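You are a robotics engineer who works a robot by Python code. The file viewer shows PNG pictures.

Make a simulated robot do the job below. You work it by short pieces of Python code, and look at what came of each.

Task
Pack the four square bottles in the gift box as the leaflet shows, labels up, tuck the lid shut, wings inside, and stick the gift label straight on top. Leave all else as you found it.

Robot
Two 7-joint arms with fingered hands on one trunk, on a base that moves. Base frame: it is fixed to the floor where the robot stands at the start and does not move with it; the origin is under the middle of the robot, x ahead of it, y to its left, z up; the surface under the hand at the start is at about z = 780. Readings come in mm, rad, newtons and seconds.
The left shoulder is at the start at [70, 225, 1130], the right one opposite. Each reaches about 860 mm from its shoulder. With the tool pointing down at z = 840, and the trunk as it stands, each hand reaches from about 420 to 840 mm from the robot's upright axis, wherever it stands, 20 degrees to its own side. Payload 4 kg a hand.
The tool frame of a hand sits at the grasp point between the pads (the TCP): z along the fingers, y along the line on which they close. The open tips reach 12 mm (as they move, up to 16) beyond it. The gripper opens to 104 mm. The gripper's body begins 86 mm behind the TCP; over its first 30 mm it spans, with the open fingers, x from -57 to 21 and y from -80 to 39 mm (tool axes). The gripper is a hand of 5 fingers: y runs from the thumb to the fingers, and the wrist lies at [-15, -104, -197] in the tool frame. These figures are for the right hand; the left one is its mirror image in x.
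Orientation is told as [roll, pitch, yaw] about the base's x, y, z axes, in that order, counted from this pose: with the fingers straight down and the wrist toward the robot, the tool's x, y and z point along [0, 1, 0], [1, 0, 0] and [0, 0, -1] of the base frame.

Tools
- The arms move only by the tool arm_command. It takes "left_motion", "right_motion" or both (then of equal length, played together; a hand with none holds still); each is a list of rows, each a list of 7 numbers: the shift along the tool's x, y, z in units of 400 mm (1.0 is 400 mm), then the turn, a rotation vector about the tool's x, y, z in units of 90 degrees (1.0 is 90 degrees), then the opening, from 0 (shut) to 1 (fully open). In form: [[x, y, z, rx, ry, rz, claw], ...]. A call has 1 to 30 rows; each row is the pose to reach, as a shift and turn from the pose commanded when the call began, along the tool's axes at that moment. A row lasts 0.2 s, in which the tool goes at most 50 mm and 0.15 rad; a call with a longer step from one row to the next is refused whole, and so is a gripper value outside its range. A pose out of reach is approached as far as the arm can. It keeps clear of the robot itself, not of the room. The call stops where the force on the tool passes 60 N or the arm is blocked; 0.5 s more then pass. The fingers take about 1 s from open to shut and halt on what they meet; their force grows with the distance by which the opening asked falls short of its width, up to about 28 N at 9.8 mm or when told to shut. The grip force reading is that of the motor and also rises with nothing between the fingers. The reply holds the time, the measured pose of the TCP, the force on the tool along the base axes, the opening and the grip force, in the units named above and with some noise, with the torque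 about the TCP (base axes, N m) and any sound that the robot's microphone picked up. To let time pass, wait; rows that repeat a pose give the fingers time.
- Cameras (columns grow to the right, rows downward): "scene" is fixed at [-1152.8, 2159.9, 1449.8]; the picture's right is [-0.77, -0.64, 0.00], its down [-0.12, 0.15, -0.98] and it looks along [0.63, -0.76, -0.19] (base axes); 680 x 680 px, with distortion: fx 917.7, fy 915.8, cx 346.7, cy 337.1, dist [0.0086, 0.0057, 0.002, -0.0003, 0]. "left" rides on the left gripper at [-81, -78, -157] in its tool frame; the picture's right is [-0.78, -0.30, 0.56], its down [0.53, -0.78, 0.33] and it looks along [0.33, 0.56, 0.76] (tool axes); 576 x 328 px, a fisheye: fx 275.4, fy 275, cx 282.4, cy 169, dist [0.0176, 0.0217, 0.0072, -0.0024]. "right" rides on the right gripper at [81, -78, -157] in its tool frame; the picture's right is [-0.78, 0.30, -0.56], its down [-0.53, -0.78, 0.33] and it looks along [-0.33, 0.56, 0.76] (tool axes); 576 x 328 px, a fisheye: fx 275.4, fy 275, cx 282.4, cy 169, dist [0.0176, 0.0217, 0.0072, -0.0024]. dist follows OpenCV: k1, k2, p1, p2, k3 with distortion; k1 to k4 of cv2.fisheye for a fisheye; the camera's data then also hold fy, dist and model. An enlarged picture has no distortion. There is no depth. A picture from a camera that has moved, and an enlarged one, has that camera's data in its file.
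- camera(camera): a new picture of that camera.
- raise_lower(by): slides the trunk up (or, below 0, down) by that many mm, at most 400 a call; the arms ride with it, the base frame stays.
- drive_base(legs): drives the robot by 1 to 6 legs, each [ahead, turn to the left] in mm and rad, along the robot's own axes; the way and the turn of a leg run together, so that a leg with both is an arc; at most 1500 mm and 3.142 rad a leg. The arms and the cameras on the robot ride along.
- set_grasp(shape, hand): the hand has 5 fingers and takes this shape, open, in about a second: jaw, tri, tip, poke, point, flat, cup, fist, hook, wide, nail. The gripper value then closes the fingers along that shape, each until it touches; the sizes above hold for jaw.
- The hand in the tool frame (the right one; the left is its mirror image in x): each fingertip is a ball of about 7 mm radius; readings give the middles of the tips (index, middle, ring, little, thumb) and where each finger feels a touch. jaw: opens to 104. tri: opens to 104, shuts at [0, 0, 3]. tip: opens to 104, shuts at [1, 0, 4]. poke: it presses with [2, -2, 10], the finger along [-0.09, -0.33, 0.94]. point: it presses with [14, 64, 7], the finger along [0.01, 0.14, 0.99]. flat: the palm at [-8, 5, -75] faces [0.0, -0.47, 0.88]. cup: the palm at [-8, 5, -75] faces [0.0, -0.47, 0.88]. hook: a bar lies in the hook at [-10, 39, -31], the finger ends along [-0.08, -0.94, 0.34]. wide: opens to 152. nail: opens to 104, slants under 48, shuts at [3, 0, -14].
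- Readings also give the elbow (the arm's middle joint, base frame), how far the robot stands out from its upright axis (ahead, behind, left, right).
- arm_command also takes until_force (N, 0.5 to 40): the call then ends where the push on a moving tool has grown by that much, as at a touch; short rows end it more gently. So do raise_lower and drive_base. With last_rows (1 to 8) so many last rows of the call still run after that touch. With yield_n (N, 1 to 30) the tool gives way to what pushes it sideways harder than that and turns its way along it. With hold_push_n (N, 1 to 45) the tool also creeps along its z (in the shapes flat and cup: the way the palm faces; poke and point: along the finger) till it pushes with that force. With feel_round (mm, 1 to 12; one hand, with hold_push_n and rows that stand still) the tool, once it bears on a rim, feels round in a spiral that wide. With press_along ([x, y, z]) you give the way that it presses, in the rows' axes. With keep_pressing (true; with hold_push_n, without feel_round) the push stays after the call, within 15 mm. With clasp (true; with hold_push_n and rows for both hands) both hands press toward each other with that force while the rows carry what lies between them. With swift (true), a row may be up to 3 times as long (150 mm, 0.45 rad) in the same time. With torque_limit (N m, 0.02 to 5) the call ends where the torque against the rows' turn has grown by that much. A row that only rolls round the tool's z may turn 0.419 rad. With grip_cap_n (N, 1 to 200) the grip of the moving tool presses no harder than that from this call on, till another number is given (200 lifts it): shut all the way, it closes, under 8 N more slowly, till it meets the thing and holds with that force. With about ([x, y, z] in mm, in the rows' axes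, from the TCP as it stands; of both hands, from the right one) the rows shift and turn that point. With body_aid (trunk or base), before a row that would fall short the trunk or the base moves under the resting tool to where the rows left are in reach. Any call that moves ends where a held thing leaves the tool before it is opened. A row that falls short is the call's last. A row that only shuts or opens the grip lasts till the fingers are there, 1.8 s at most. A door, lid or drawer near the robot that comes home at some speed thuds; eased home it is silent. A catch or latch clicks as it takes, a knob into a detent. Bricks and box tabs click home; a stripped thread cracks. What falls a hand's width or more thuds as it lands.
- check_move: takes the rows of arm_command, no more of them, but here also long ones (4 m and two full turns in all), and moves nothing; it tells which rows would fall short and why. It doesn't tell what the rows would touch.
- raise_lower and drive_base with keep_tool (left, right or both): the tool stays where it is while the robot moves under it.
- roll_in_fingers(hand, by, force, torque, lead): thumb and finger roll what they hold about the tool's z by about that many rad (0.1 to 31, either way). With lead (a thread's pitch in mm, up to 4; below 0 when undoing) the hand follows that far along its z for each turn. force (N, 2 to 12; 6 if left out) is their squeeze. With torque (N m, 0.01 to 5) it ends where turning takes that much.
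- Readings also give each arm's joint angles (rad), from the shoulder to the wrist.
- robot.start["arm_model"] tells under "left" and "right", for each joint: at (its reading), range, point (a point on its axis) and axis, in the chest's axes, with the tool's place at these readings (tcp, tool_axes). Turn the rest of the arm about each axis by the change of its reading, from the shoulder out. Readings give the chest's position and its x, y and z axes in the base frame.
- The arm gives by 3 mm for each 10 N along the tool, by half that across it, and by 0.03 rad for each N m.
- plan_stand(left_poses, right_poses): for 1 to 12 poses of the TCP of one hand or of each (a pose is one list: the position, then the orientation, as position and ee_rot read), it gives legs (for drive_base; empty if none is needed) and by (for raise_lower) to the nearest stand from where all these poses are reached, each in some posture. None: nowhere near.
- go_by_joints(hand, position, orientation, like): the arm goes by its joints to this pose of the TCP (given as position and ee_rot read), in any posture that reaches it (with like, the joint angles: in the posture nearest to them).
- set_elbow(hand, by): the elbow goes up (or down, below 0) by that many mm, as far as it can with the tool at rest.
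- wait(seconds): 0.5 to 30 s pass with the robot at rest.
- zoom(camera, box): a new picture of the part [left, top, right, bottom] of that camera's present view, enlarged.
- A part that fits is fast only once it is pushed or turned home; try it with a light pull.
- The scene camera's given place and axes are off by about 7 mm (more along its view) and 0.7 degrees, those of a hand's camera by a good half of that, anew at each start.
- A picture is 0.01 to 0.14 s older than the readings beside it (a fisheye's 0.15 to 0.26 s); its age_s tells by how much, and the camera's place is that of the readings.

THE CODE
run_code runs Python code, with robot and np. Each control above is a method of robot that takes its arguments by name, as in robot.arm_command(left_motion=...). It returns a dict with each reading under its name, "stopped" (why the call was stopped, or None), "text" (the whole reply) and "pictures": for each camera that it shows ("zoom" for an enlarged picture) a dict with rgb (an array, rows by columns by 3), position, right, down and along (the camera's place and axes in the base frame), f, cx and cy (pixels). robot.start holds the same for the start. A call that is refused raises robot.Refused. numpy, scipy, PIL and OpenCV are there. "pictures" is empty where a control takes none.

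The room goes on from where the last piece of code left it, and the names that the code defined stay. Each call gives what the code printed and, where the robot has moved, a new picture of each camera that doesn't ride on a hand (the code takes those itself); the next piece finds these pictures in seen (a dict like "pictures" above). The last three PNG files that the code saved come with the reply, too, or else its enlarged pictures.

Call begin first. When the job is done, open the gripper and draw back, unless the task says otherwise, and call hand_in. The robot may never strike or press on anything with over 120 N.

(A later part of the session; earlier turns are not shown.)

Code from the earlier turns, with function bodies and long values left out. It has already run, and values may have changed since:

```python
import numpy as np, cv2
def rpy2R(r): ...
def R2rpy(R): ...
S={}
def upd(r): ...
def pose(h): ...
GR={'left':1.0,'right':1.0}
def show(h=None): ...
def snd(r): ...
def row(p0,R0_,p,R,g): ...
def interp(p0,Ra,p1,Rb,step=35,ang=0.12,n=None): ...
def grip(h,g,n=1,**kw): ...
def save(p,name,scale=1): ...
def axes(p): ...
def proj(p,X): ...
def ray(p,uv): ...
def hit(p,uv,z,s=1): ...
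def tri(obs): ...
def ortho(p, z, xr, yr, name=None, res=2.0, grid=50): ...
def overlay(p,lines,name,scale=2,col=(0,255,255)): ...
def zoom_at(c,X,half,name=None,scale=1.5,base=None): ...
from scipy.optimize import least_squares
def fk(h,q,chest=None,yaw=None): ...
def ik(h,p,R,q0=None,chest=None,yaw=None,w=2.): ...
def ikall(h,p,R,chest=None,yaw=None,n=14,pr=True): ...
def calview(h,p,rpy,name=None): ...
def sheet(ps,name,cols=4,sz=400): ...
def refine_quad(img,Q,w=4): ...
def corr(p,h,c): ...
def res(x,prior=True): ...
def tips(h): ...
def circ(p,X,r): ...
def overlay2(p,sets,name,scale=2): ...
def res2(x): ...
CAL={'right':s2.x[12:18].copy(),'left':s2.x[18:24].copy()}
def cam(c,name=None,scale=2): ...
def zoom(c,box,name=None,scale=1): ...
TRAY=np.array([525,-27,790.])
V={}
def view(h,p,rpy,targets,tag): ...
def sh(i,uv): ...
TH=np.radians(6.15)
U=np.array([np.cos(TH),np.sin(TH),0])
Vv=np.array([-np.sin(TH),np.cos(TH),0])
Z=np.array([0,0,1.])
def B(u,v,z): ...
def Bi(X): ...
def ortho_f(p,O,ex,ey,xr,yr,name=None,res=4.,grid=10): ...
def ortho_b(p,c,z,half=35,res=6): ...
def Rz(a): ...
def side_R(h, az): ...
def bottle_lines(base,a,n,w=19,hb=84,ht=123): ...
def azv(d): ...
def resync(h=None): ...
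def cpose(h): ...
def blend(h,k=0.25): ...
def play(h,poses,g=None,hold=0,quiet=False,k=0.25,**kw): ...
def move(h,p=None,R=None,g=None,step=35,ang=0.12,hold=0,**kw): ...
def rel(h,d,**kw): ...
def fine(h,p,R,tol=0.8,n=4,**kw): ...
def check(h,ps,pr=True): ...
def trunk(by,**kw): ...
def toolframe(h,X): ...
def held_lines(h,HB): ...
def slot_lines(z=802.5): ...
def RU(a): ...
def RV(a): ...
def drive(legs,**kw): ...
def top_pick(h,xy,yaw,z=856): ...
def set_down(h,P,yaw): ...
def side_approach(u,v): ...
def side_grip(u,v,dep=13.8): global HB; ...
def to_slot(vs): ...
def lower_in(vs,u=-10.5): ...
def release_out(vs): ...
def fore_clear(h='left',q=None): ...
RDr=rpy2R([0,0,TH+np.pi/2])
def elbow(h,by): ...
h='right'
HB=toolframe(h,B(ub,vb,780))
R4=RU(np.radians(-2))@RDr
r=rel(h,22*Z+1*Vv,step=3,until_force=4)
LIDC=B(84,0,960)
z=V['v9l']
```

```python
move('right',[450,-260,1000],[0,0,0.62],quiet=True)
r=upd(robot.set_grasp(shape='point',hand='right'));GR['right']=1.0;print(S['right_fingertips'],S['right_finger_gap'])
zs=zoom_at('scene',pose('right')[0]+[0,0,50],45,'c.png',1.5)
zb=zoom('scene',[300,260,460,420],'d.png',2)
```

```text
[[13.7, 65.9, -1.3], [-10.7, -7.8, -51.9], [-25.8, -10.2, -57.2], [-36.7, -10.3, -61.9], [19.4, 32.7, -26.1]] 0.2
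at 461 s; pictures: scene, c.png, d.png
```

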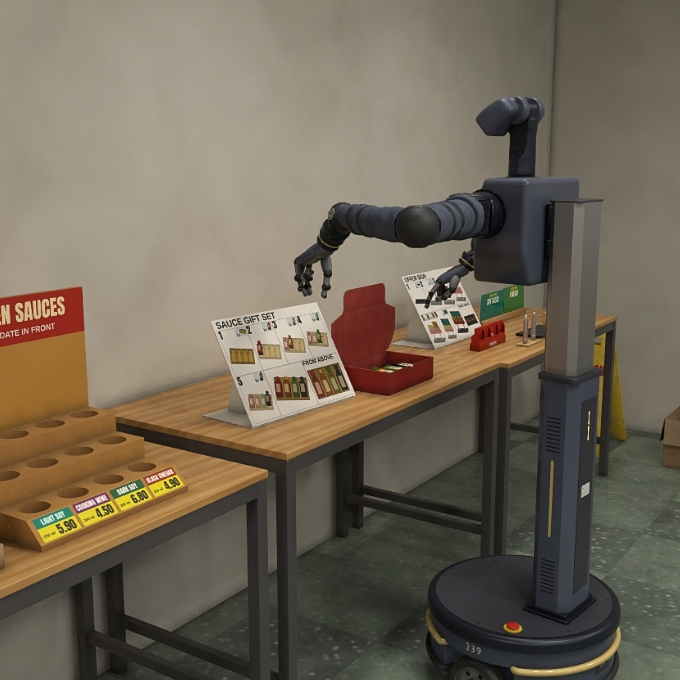

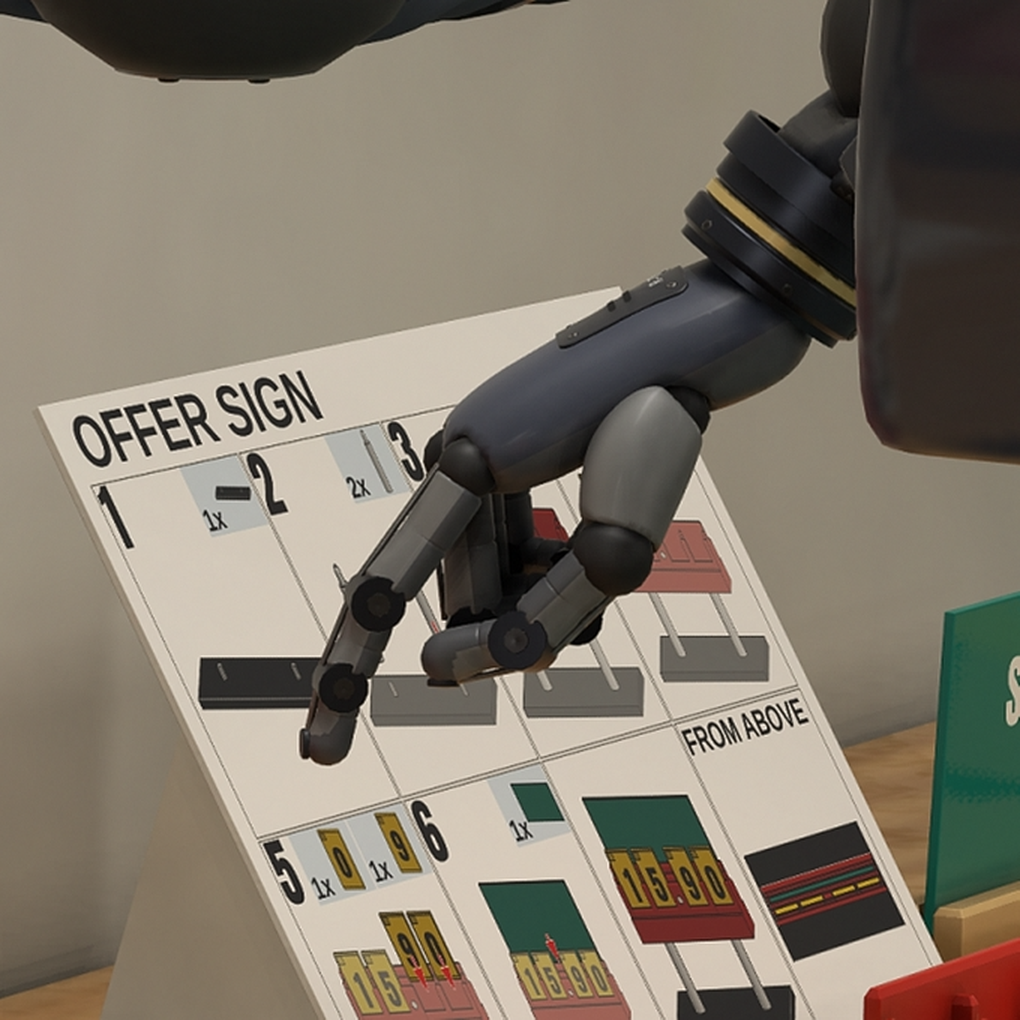

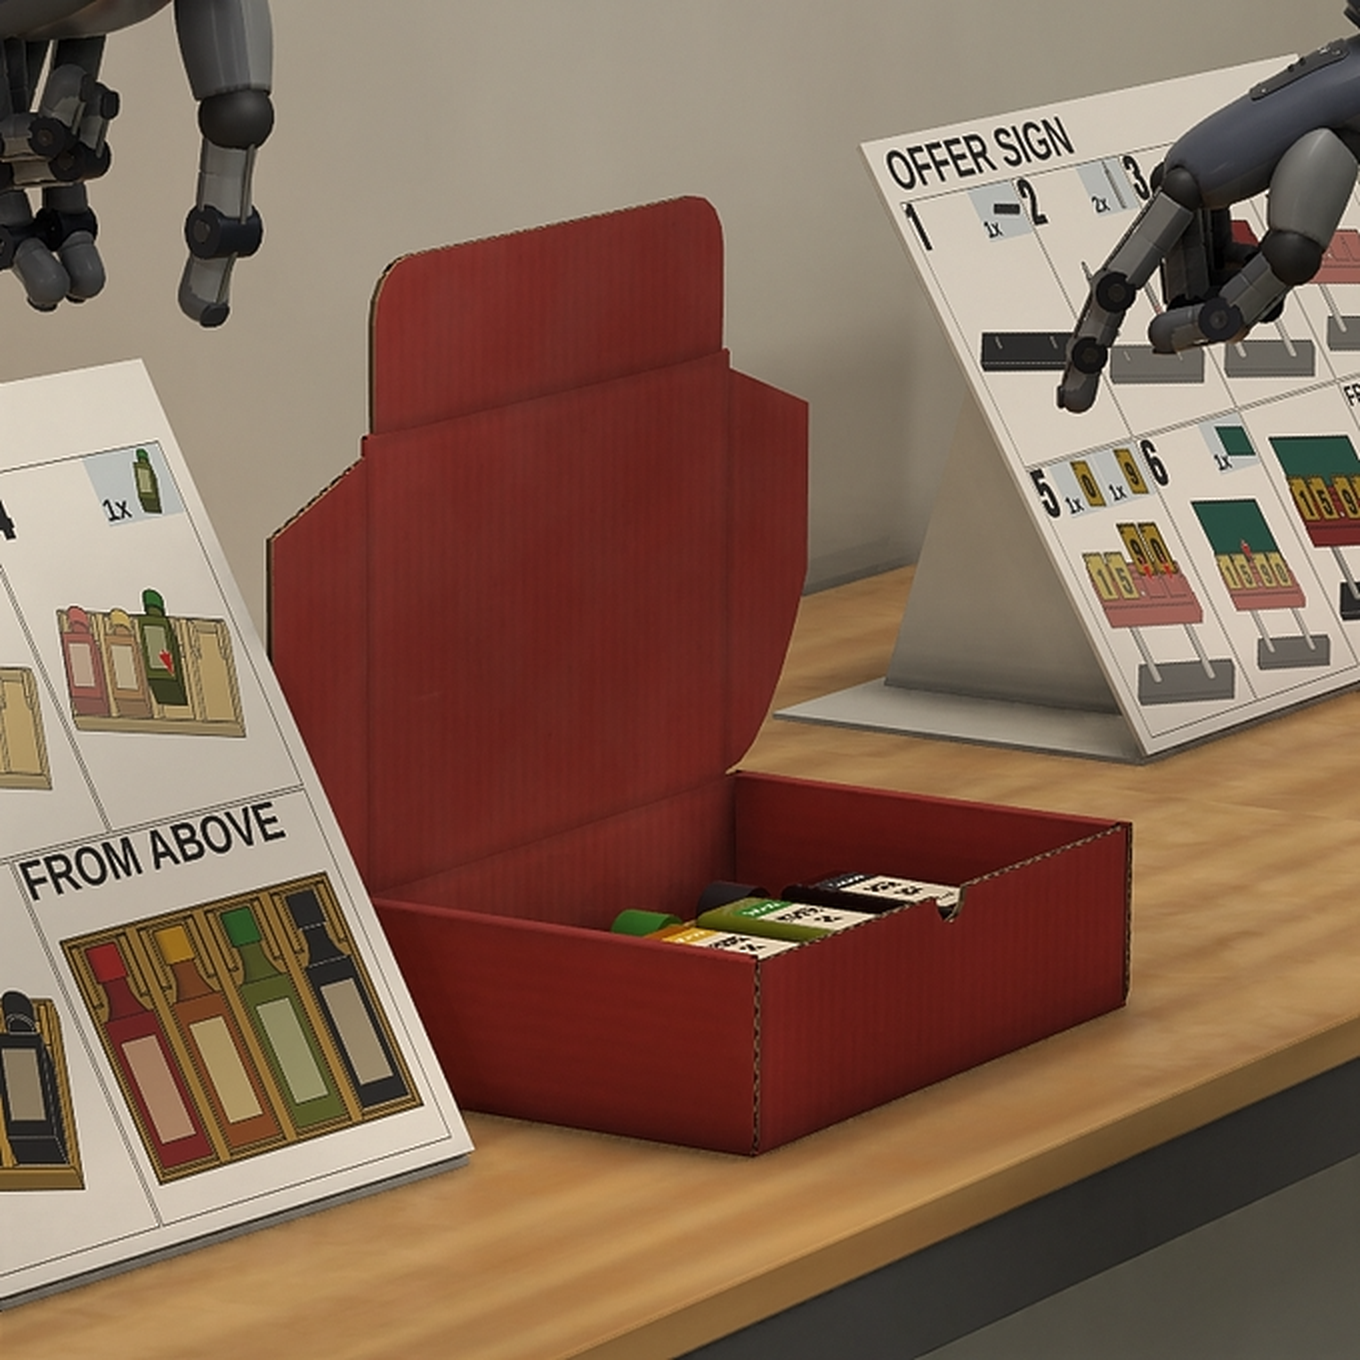

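```python
sp=[(B(-85,135,849),(752,958)),(B(-85,-135,849),(1132,823)),(B(83,-135,849),(738,770)),(B(83,-122.5,1015),(729,350)),(B(83,122,1015),(367,436)),(B(83,-180,988),(809,402)),(B(83,179.5,988),(272,540)),
    (np.array([636,161,1046.]),(141,359)),(np.array([485.5,158.7,786]),(471,1150)),(tips('right')[0],(1078,394)),(tips('left')[4],(203,300)),(B(-85,135,780),(752,1155)),(B(-85,-135,780),(1128,1004))]
def rs(c): return np.r_[((proj(corr(zb,'scene',c),[a for a,b in sp])-((np.array([b for a,b in sp])+.5)/2-.5))/zb['f']*2700).ravel()/1.2,c[:3]/8,c[3:]/0.012]
ss=least_squares(rs,np.zeros(6),x_scale=[1,1,1,.001,.001,.001]);print(ss.x[:3],np.degrees(ss.x[3:]));print(ss.fun[:-6].reshape(-1,2).T*1.2)
CAL['scene']=ss.x.copy()
HU,HZ=84.0,850.0
def lidf(phi):
    f=np.radians(phi);es=-np.cos(f)*U+np.sin(f)*Z;en=np.sin(f)*U+np.cos(f)*Z   # along lid, outward normal
    return es,en
def Lp(phi,s,v,n=0):
    es,en=lidf(phi);return B(HU,v,HZ)+s*es+n*en
def Wp(phi,al,sg,s,w,n=0):
    es,en=lidf(phi);a=np.radians(al);ew=sg*Vv*np.cos(a)-en*np.sin(a);eo=sg*Vv*np.sin(a)+en*np.cos(a)
    return Lp(phi,s,sg*122)+w*ew+n*eo
def Fp(phi,be,t,v,n=0):
    es,en=lidf(phi);b=np.radians(be);et=es*np.cos(b)-en*np.sin(b);eo=es*np.sin(b)+en*np.cos(b)
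    return Lp(phi,164,v)+t*et+n*eo
WO=[(3,0),(3,8),(8,16),(20,28),(33,38),(50,47),(72,57.5),(138,57.5),(158,0)]
def lid_lines(phi,aL,aR,be):
    L=[[Lp(phi,0,122),Lp(phi,164,122),Lp(phi,164,-122),Lp(phi,0,-122),Lp(phi,0,122)]]
    L.append([Wp(phi,aL,1,s,w) for s,w in WO]);L.append([Wp(phi,aR,-1,s,w) for s,w in WO])
    L.append([Fp(phi,be,t,v) for t,v in[(0,117),(42,117),(56,111),(62,97),(62,-97),(56,-111),(42,-117),(0,-117)]])
    L.append([B(-85,135,849),B(85,135,849),B(85,-135,849),B(-85,-135,849),B(-85,135,849)])
    return L
def sview(name='d.png',st=None,box=[310,270,450,410],scale=1.6):
    z=zoom('scene',box)
    overlay2(z,[(z,lid_lines(*st),(0,255,255))] if st else [],name,scale);return z
sview('d.png',(90,0,0,0));
```

```text
[  1.92  -9.69 -10.71] [ 0.05 -0.31  0.1 ]
[[ 0.47 -0.61  1.73 -0.24 -0.16 -1.09  0.74 -1.42  1.36 -0.49 -0.16  0.05 -0.2 ]
 [ 1.96  0.32  1.16 -0.42  0.5  -0.98 -1.03 -0.51 -1.13 -0.07 -1.37  1.28  0.28]]
at 461 s; pictures: d.png
```

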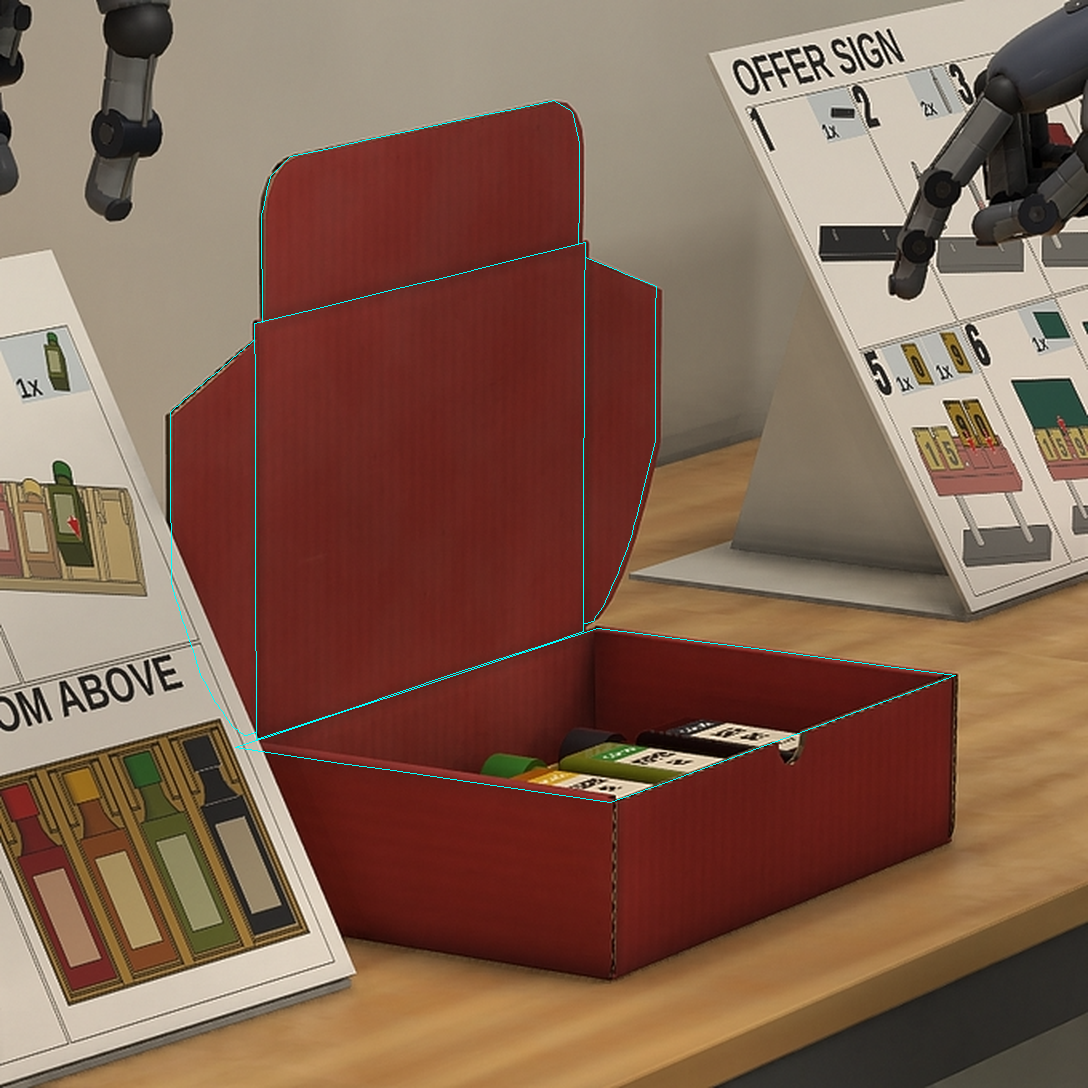

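```python
RY=rpy2R([0,0,TH])
def shape(h,s):
    r=upd(robot.set_grasp(shape=s,hand=h));GR[h]=1.0;resync(h);snd(r)
shape('left','jaw')
r=check('left',[(B(84,70,1140),RY),(B(84,70,1028),RY)])
move('left',B(-40,200,1150),RY,g=40/104,quiet=True)
move('left',B(84,70,1120),RY,quiet=True)
r=move('left',B(84,70,1028),RY,step=6,until_force=2.5)
fine('left',B(84,70,1028),RY,n=2,tol=1.2)
grip('left',0,n=2,grip_cap_n=8);print(S['left_fingertips'])
def tipoff(h): return np.array([13.7 if h=='right' else -13.7,65.9,-1.3])
def tcp_for(h,X,R=None):
    R=RY if R is None else R
    return np.array(X)-R@tipoff(h)
move('right',tcp_for('right',B(102,-172,1030)),RY,quiet=True)
r=move('right',tcp_for('right',B(102,-171,979)),RY,step=5,until_force=2.5)
print(Bi(tips('right')[0]))
sview('d.png',(90,0,0,0));
z=zoom_at('right',B(84,-150,980),110,'a.png',1.5)
```

```text
every row is in reach
left p [592.4, 46.3, 1028.0] rpy [0.002, 0.0, 0.108] F [-0.4, -0.3, -1.0] T [0.03, -0.01, 0.0] gap 39.7 gf 0.1 stop None
left p [590.5, 46.7, 1027.1] rpy [0.001, 0.0, 0.105] F [-0.5, 0.1, -0.4] T [-0.03, 0.03, -0.02] gap 39.7 gf 0.0 stop None
   err [-0.35  0.25 -0.9 ] [ 0.99  0.11 -2.34]
   >> left_touch: [[-6.7, -2.0, 4.3], [10.4, -2.3, 4.2], [27.3, -1.3, 1.2], [42.5, -2.6, -12.1], [-0.3, -4.4, 2.8]]
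left p [590.4, 46.7, 1027.1] rpy [0.003, 0.0, 0.103] F [0.6, -0.4, -0.4] T [0.06, 0.0, -0.08] gap 0.0 gf 7.5 stop None
[[-6.6, 3.1, 3.9], [10.5, 2.8, 3.9], [28.0, 2.9, 0.6], [43.3, 2.9, -12.0], [0.4, -11.2, 3.6]]
   >> left_touch: [[-6.3, -2.3, 3.2], [11.0, -1.7, 4.1], [27.5, -2.6, 0.2], [43.3, -3.0, -12.3], [-0.9, -4.9, 3.6]]
right p [570.1, -212.5, 976.5] rpy [-0.001, -0.002, 0.109] F [0.2, -0.3, 0.0] T [-0.04, 0.02, 0.0] gap 0.2 gf 0.0 stop None
[  98.4  -171.03  977.01]
at 477 s; pictures: scene, d.png, a.png
```

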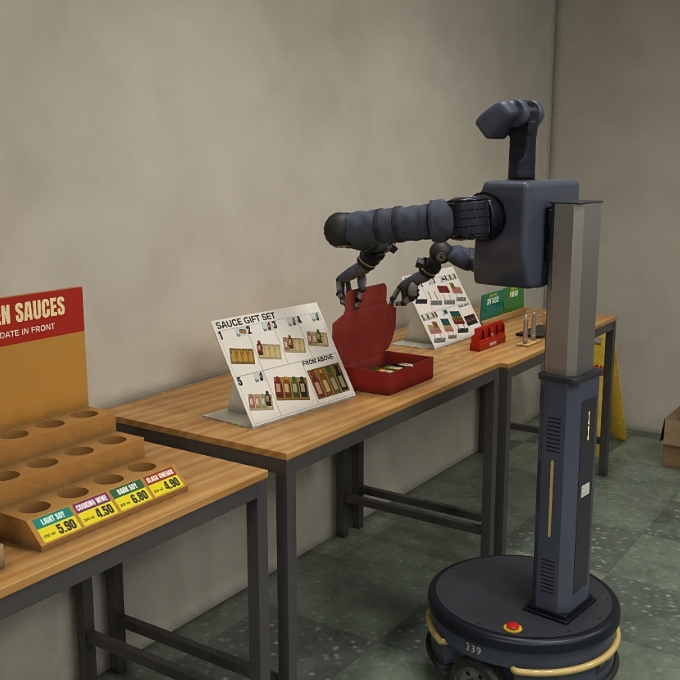

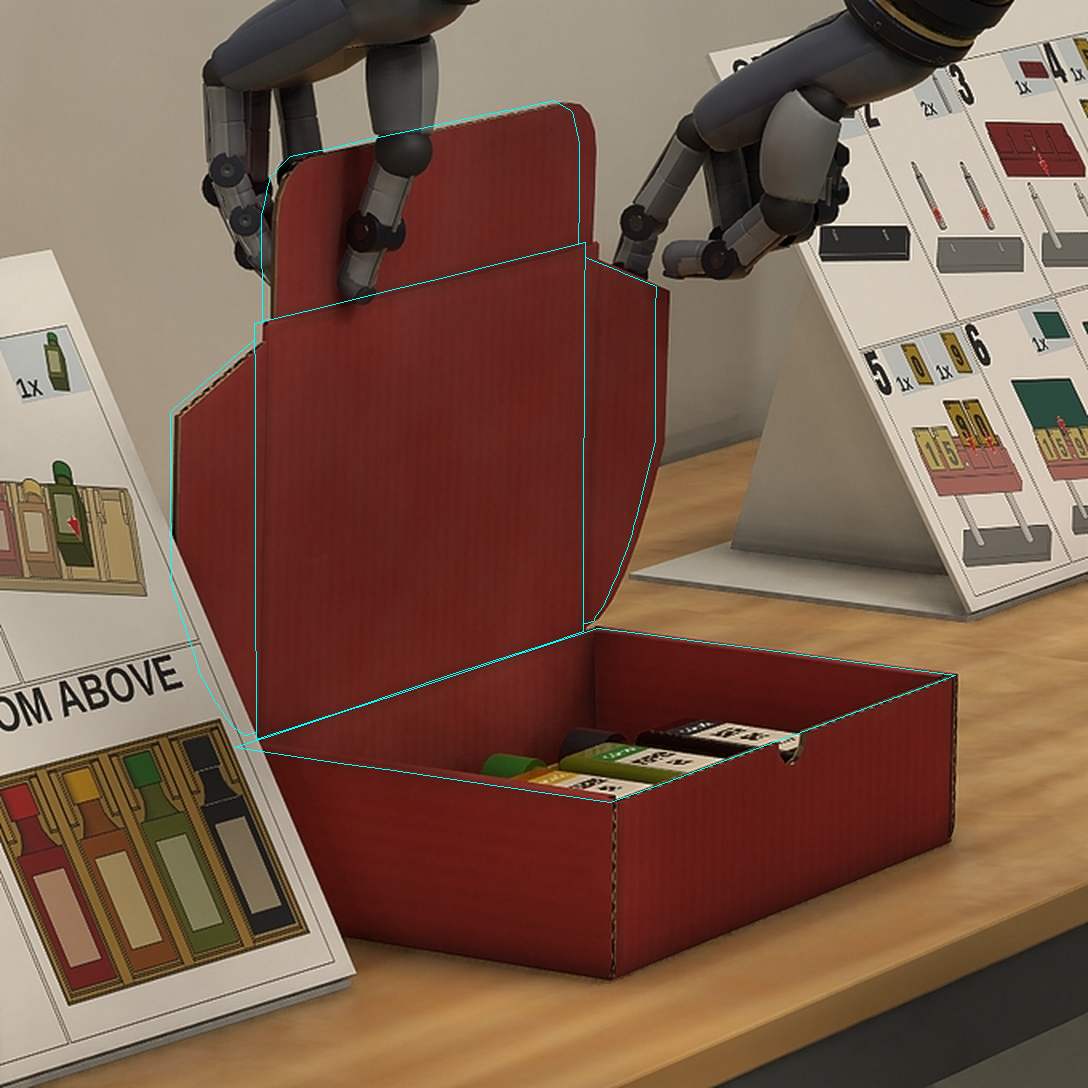

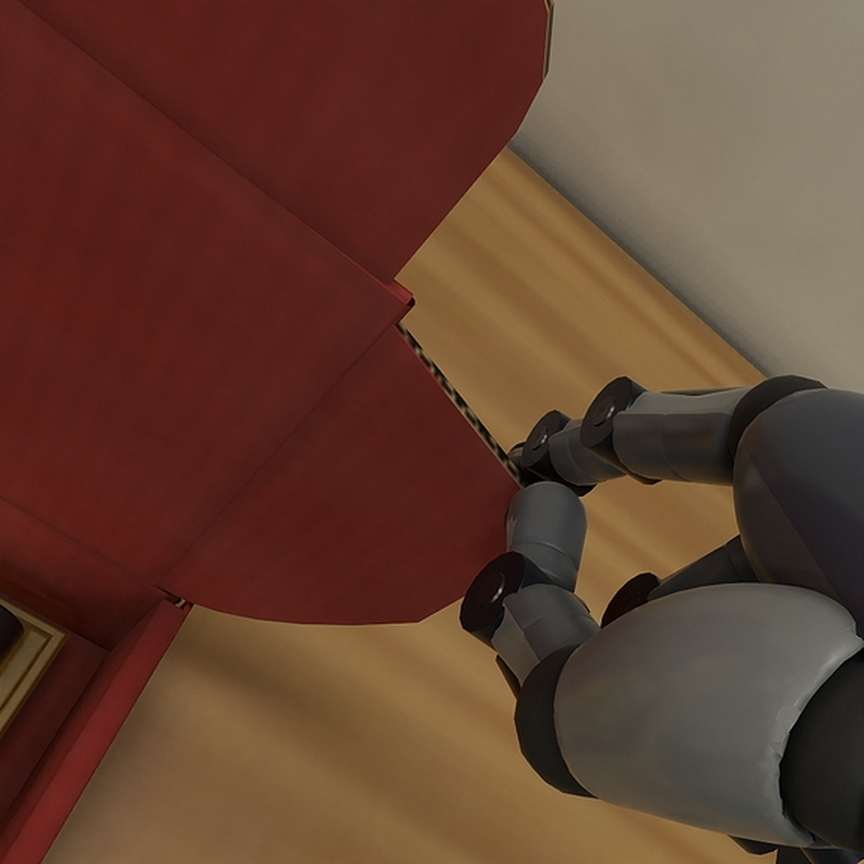

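```python
def arc(h,sg,a0,a1,phi=89,s=128,w=46,n=8.5,da=6):
    N=int(np.ceil(abs(a1-a0)/da))
    return [(tcp_for(h,Wp(phi,a,sg,s,w,n)),RY) for a in np.linspace(a0,a1,N+1)]
r=play('right',arc('right',-1,0,45),hold=3,until_force=6);print(S.get('right_touch'),S['left_wrist_force'])
if not r['stopped']:
    r=play('right',arc('right',-1,45,90),hold=3,until_force=6);print(S.get('right_touch'),S['left_wrist_force'])
sview('d.png',(89,0,90,0));
z=zoom_at('right',B(60,-120,960),110)
overlay2(z,[(z,lid_lines(89,0,90,0),(0,255,255))],'a.png',1.5);
```

```text
>> left_touch: [[-6.4, -2.9, 3.8], [11.0, -3.1, 4.5], [27.0, -2.9, 0.9], [43.8, -3.1, -11.4], [-1.3, -5.2, 2.5]]
   >> right_touch: [[18.3, 57.5, -12.9], -, -, -, -]
right p [520.8, -208.4, 977.6] rpy [-0.001, -0.004, 0.106] F [3.3, -0.3, 1.5] T [0.04, -0.04, -0.11] gap 0.2 gf 0.1 stop None
[[18.3, 57.5, -12.9], None, None, None, None] [-2.9, -0.3, -0.5]
   >> left_touch: [[-5.6, -2.9, 3.7], [11.4, -2.6, 4.1], [27.5, -3.2, 1.2], [42.9, -3.0, -12.4], [-1.7, -6.7, 3.6]]
   >> right_touch: [[19.6, 60.7, -14.8], -, -, -, -]
right p [500.3, -178.8, 974.6] rpy [-0.001, -0.003, 0.104] F [1.4, -2.2, 0.4] T [0.08, -0.03, -0.15] gap 96.0 gf 0.0 stop None
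[[19.6, 60.7, -14.8], None, None, None, None] [-0.8, -0.5, -0.1]
at 483 s; pictures: scene, d.png, a.png
```

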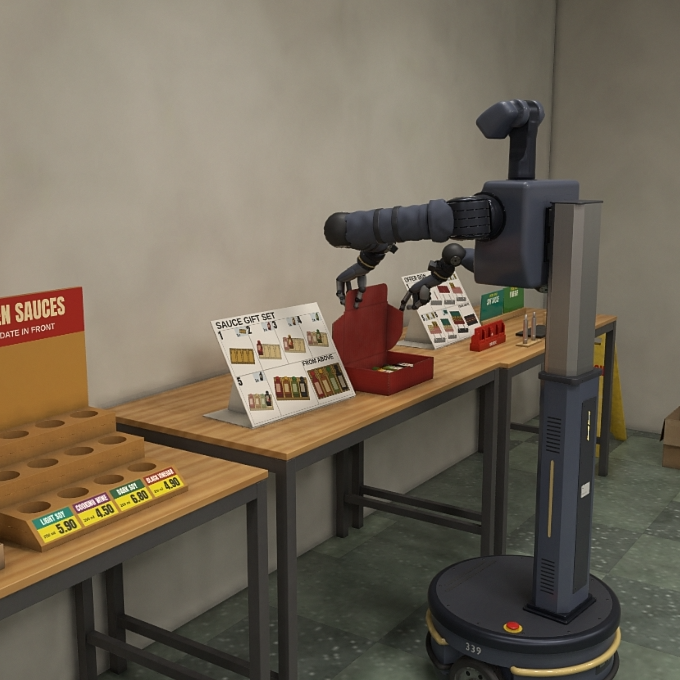

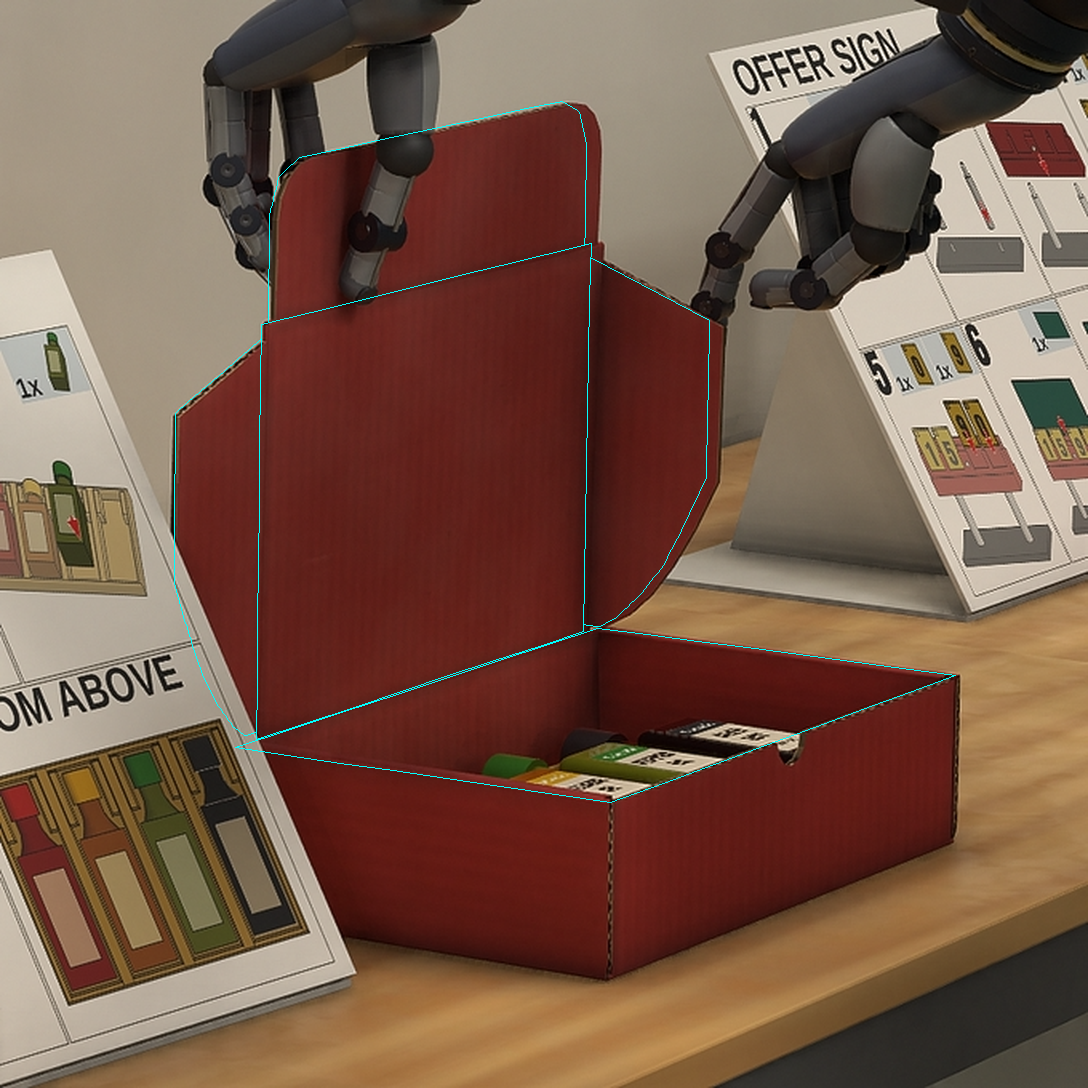

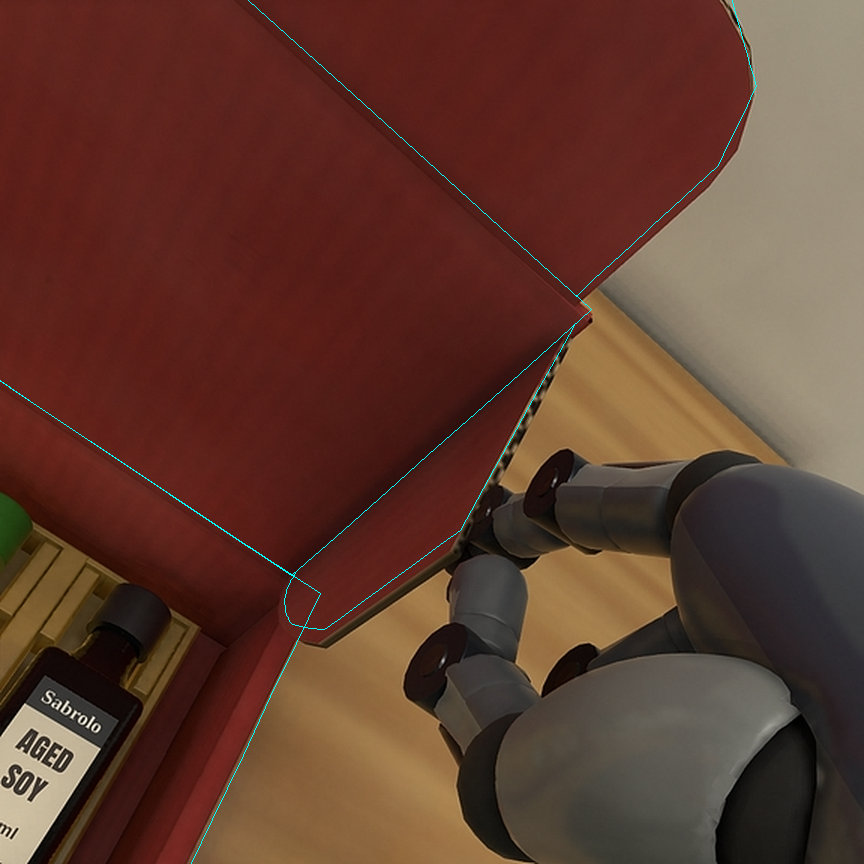

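```python
ps=[(tcp_for('right',Wp(88.5,a,-1,128,w,8.5)),RY) for a,w in zip(np.linspace(92,136,10),np.linspace(45,42,10))]
r=play('right',ps,hold=3,until_force=6);print(S.get('right_touch'),S['left_wrist_force'])
z=zoom_at('right',B(60,-110,960),110)
overlay2(z,[(z,lid_lines(89,0,135,0),(0,255,255))],'a.png',1.5);
upd(robot.wait(seconds=1))
r=play('right',arc('right',-1,130,60,w=44,da=8),hold=2);print(S.get('right_touch'))
z=zoom_at('right',B(60,-110,960),110);V['w1']=z
overlay2(z,[(z,lid_lines(89,0,90,0),(0,255,255))],'b.png',1.5);
sview('d.png',(89,0,90,0));
```

```text
>> left_touch: [[-6.4, -1.8, 4.0], [11.0, -1.8, 5.6], [27.2, -2.0, 0.4], [43.3, -3.2, -11.9], [0.3, -4.9, 3.2]]
   >> right_touch: [[19.3, 68.7, -2.2], -, -, -, -]
right p [506.4, -144.9, 974.6] rpy [0.0, 0.0, 0.104] F [-0.8, -1.9, -0.9] T [0.02, -0.03, -0.13] gap 0.0 gf 0.1 stop None
[[19.3, 68.7, -2.2], None, None, None, None] [0.5, 1.4, -0.3]
   >> left_touch: [[-5.3, -2.2, 4.4], [10.5, -2.1, 5.6], [28.2, -2.1, 0.8], [43.5, -2.8, -12.1], [0.4, -5.0, 2.9]]
right p [513.8, -197.1, 975.5] rpy [0.0, -0.002, 0.108] F [0.4, 0.7, -0.4] T [0.01, 0.0, 0.0] gap 0.1 gf 0.2 stop None
[[19.3, 68.2, -3.5], None, None, None, None]
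at 489 s; pictures: scene, a.png, b.png, d.png
```

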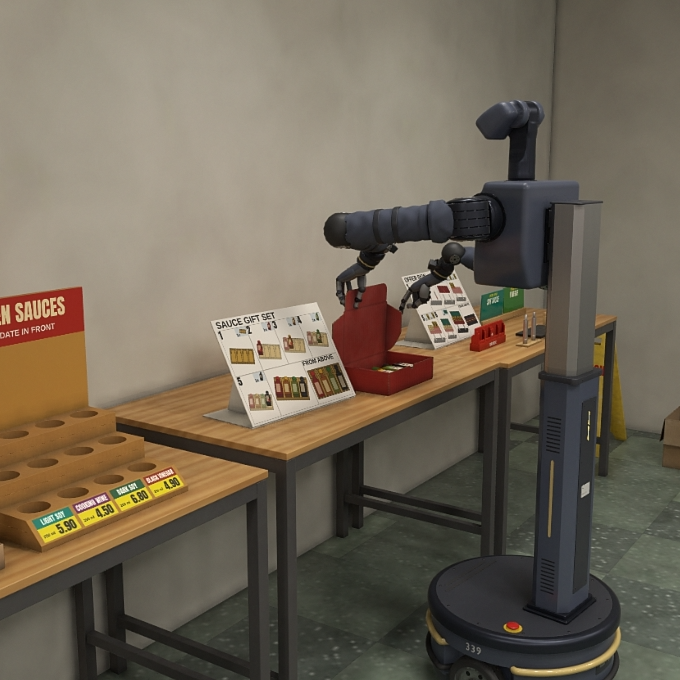

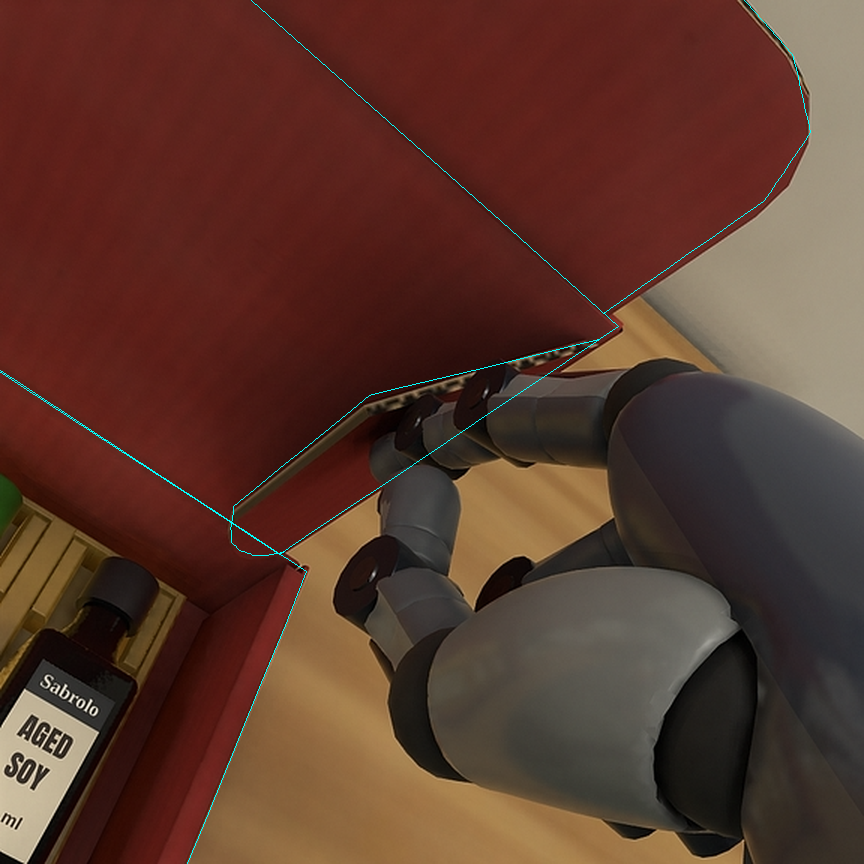

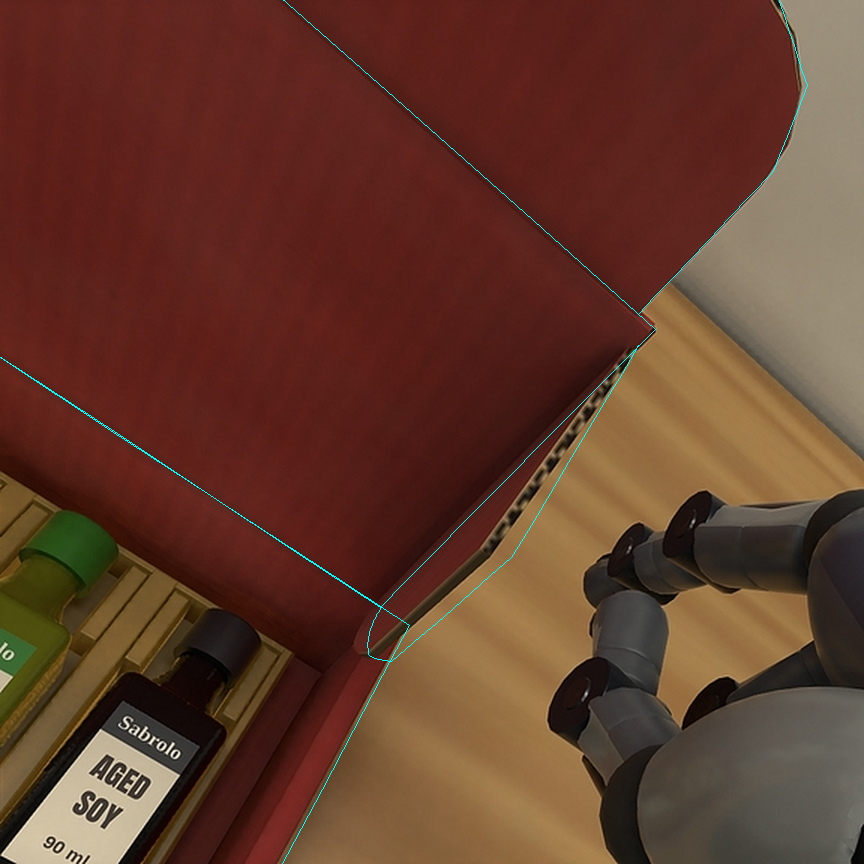

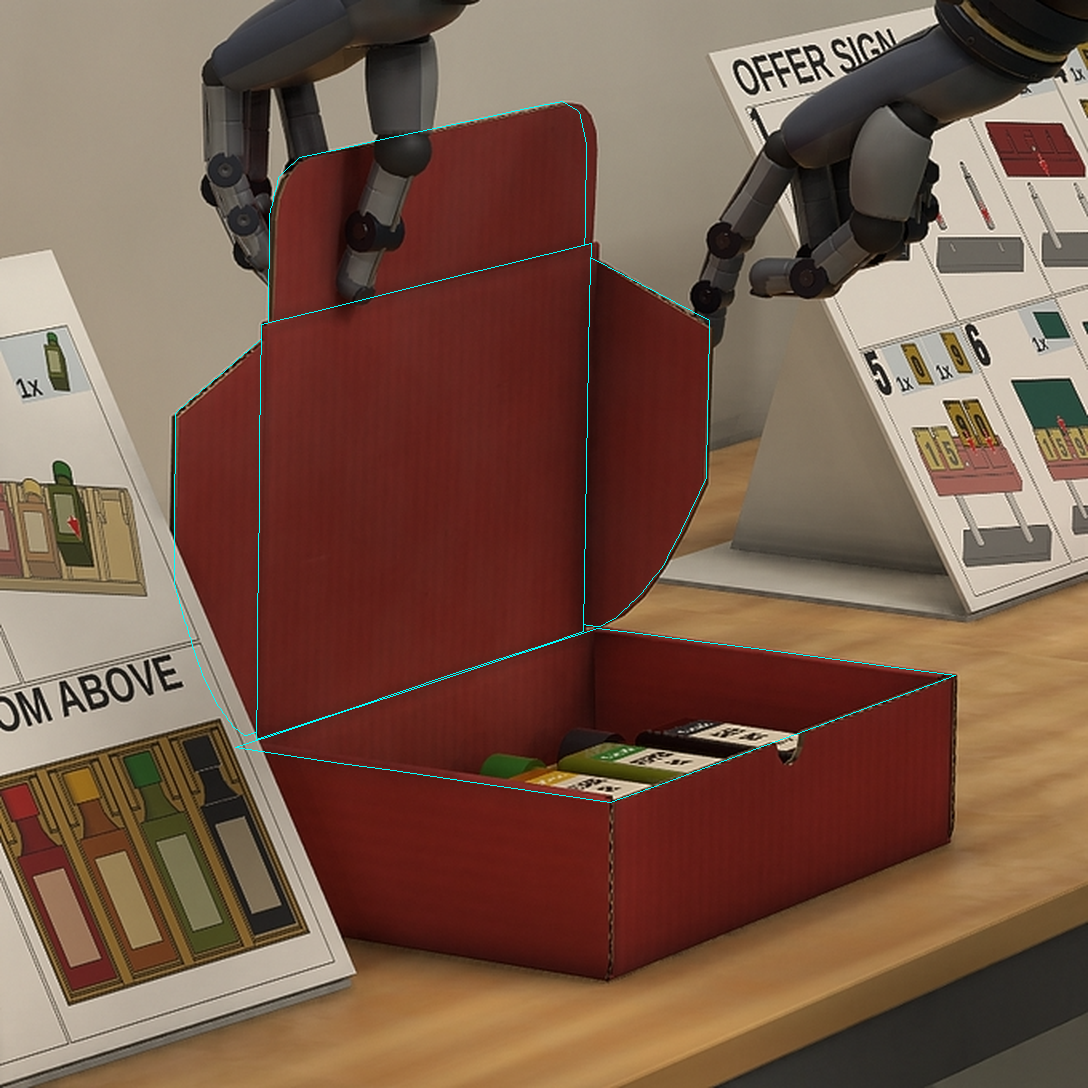

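```python
def wing_angle(z,uv,sg,phi=88.7,s=138,w=58,scale=1.5):
    u=(np.array(uv)+.5)/scale-.5
    A=np.arange(0,170,0.25);e=[np.linalg.norm(proj(z,Wp(phi,a,sg,s,w))[0]-u) for a in A];return A[np.argmin(e)],min(e)
print(wing_angle(V['w1'],(488,553),-1))
upd(robot.wait(seconds=15))
z=zoom_at('right',B(60,-110,960),110);V['w2']=z
overlay2(z,[(z,lid_lines(88.7,0,98,0),(0,255,255))],'b.png',1.5);
```

```text
(np.float64(94.75), np.float64(3.5768379928868934))
at 504 s; pictures: scene, b.png
```

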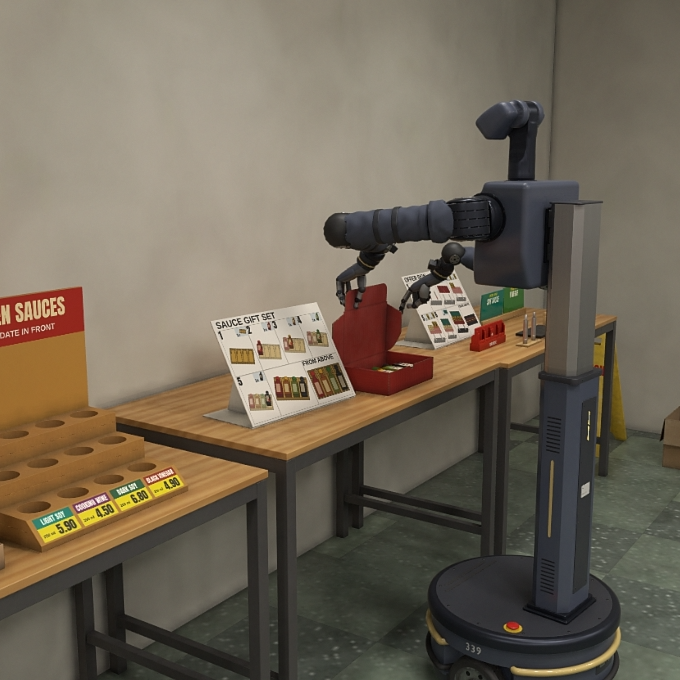

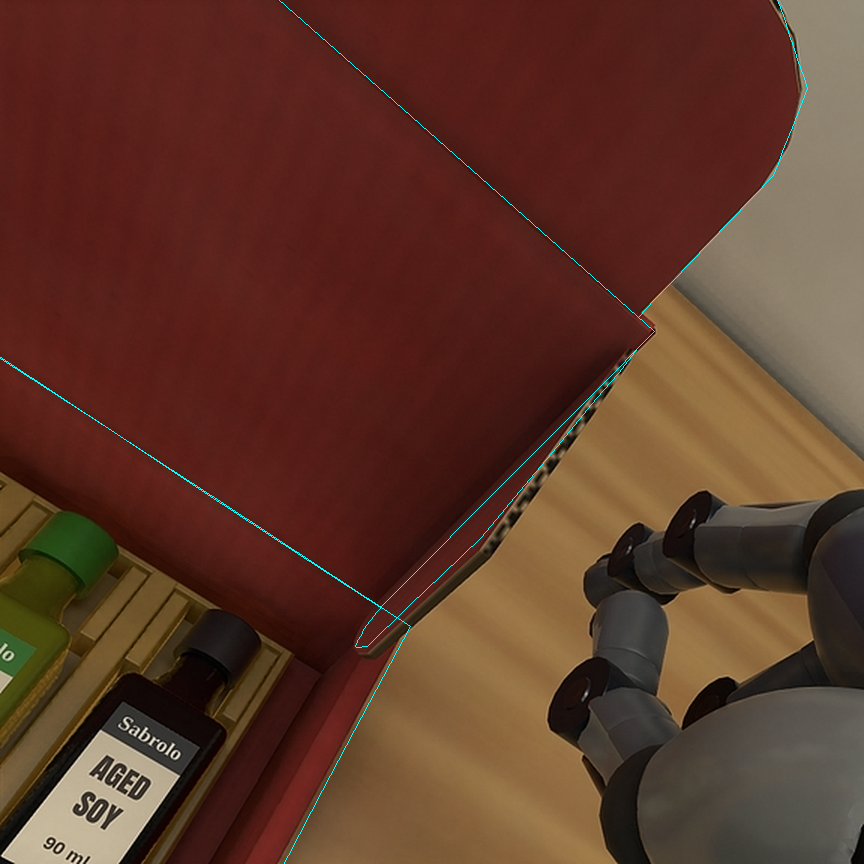

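```python
move('right',tcp_for('right',B(40,-190,1040)),RY,step=15,quiet=True)
move('right',B(-40,-220,1130),RY,quiet=True)
grip('left',40/104,n=3,grip_cap_n=200)
move('left',B(82,70,1125),RY,step=12,quiet=True)
move('left',B(-20,230,1130),RY,quiet=True)
shape('left','point');shape('right','jaw')
move('right',B(82,-45,1125),RY,g=40/104,quiet=True)
r=move('right',B(86,-45,1028),RY,step=6,until_force=2.5)
fine('right',B(86,-45,1028),RY,n=2,tol=1.2)
grip('right',0,n=2,grip_cap_n=8);print(S['right_fingertips'])
print(S['left_fingertips'])
move('left',tcp_for('left',B(102,162,1075)),RY,quiet=True)
move('left',tcp_for('left',B(102,162,1020)),RY,step=8,until_force=2.5,quiet=True)
fine('left',tcp_for('left',B(102,162,1015)),RY,n=2,tol=1.2)
print(Bi(tips('left')[0]))
sview('d.png',(90,0,95,0));
z=zoom_at('left',B(84,150,980),110)
overlay2(z,[(z,lid_lines(89,0,95,0)+[circ(z,B(102,162,979),7)],(0,255,255))],'a.png',1.5);
```

```text
left p [591.9, 46.8, 1027.9] rpy [0.003, 0.0, 0.11] F [-0.1, -0.2, 0.3] T [0.03, -0.02, 0.0] gap 38.6 gf 0.0 stop None
right p [605.4, -67.0, 1026.4] rpy [-0.001, 0.001, 0.108] F [-0.2, -0.6, 0.1] T [0.01, -0.03, 0.0] gap 40.3 gf 0.0 stop None
right p [605.5, -67.2, 1028.4] rpy [-0.001, -0.001, 0.108] F [-0.2, 0.4, 0.6] T [0.0, 0.01, 0.01] gap 40.3 gf 0.0 stop None
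   err [0.34 0.48 0.4 ] [-0.89 -1.1   0.66]
   >> right_touch: [[5.9, -1.0, 3.1], [-11.3, -1.2, 3.7], [-27.0, -0.9, 1.2], [-42.9, -2.1, -12.0], [0.3, -4.3, 2.8]]
right p [605.4, -67.2, 1028.5] rpy [0.0, 0.002, 0.111] F [0.0, -0.1, -0.1] T [-0.05, 0.02, 0.13] gap 0.1 gf 8.0 stop None
[[5.3, 5.3, 3.9], [-10.8, 3.9, 3.6], [-27.3, 4.0, 0.9], [-42.8, 2.9, -12.1], [-0.6, -9.2, 3.4]]
[[-14.1, 61.9, 0.1], [10.1, -6.9, -57.4], [24.4, -8.4, -63.3], [37.2, -10.2, -66.3], [-19.1, 29.9, -26.8]]
left p [532.1, 146.9, 1013.1] rpy [-0.004, -0.004, 0.108] F [-0.8, 0.6, -0.1] T [-0.01, 0.01, 0.01] gap 96.0 gf 0.0 stop None
   err [ 0.2   0.49 -0.6 ] [-3.55 -4.41  0.65]
[  98.26  162.11 1013.3 ]
at 529 s; pictures: scene, d.png, a.png
```

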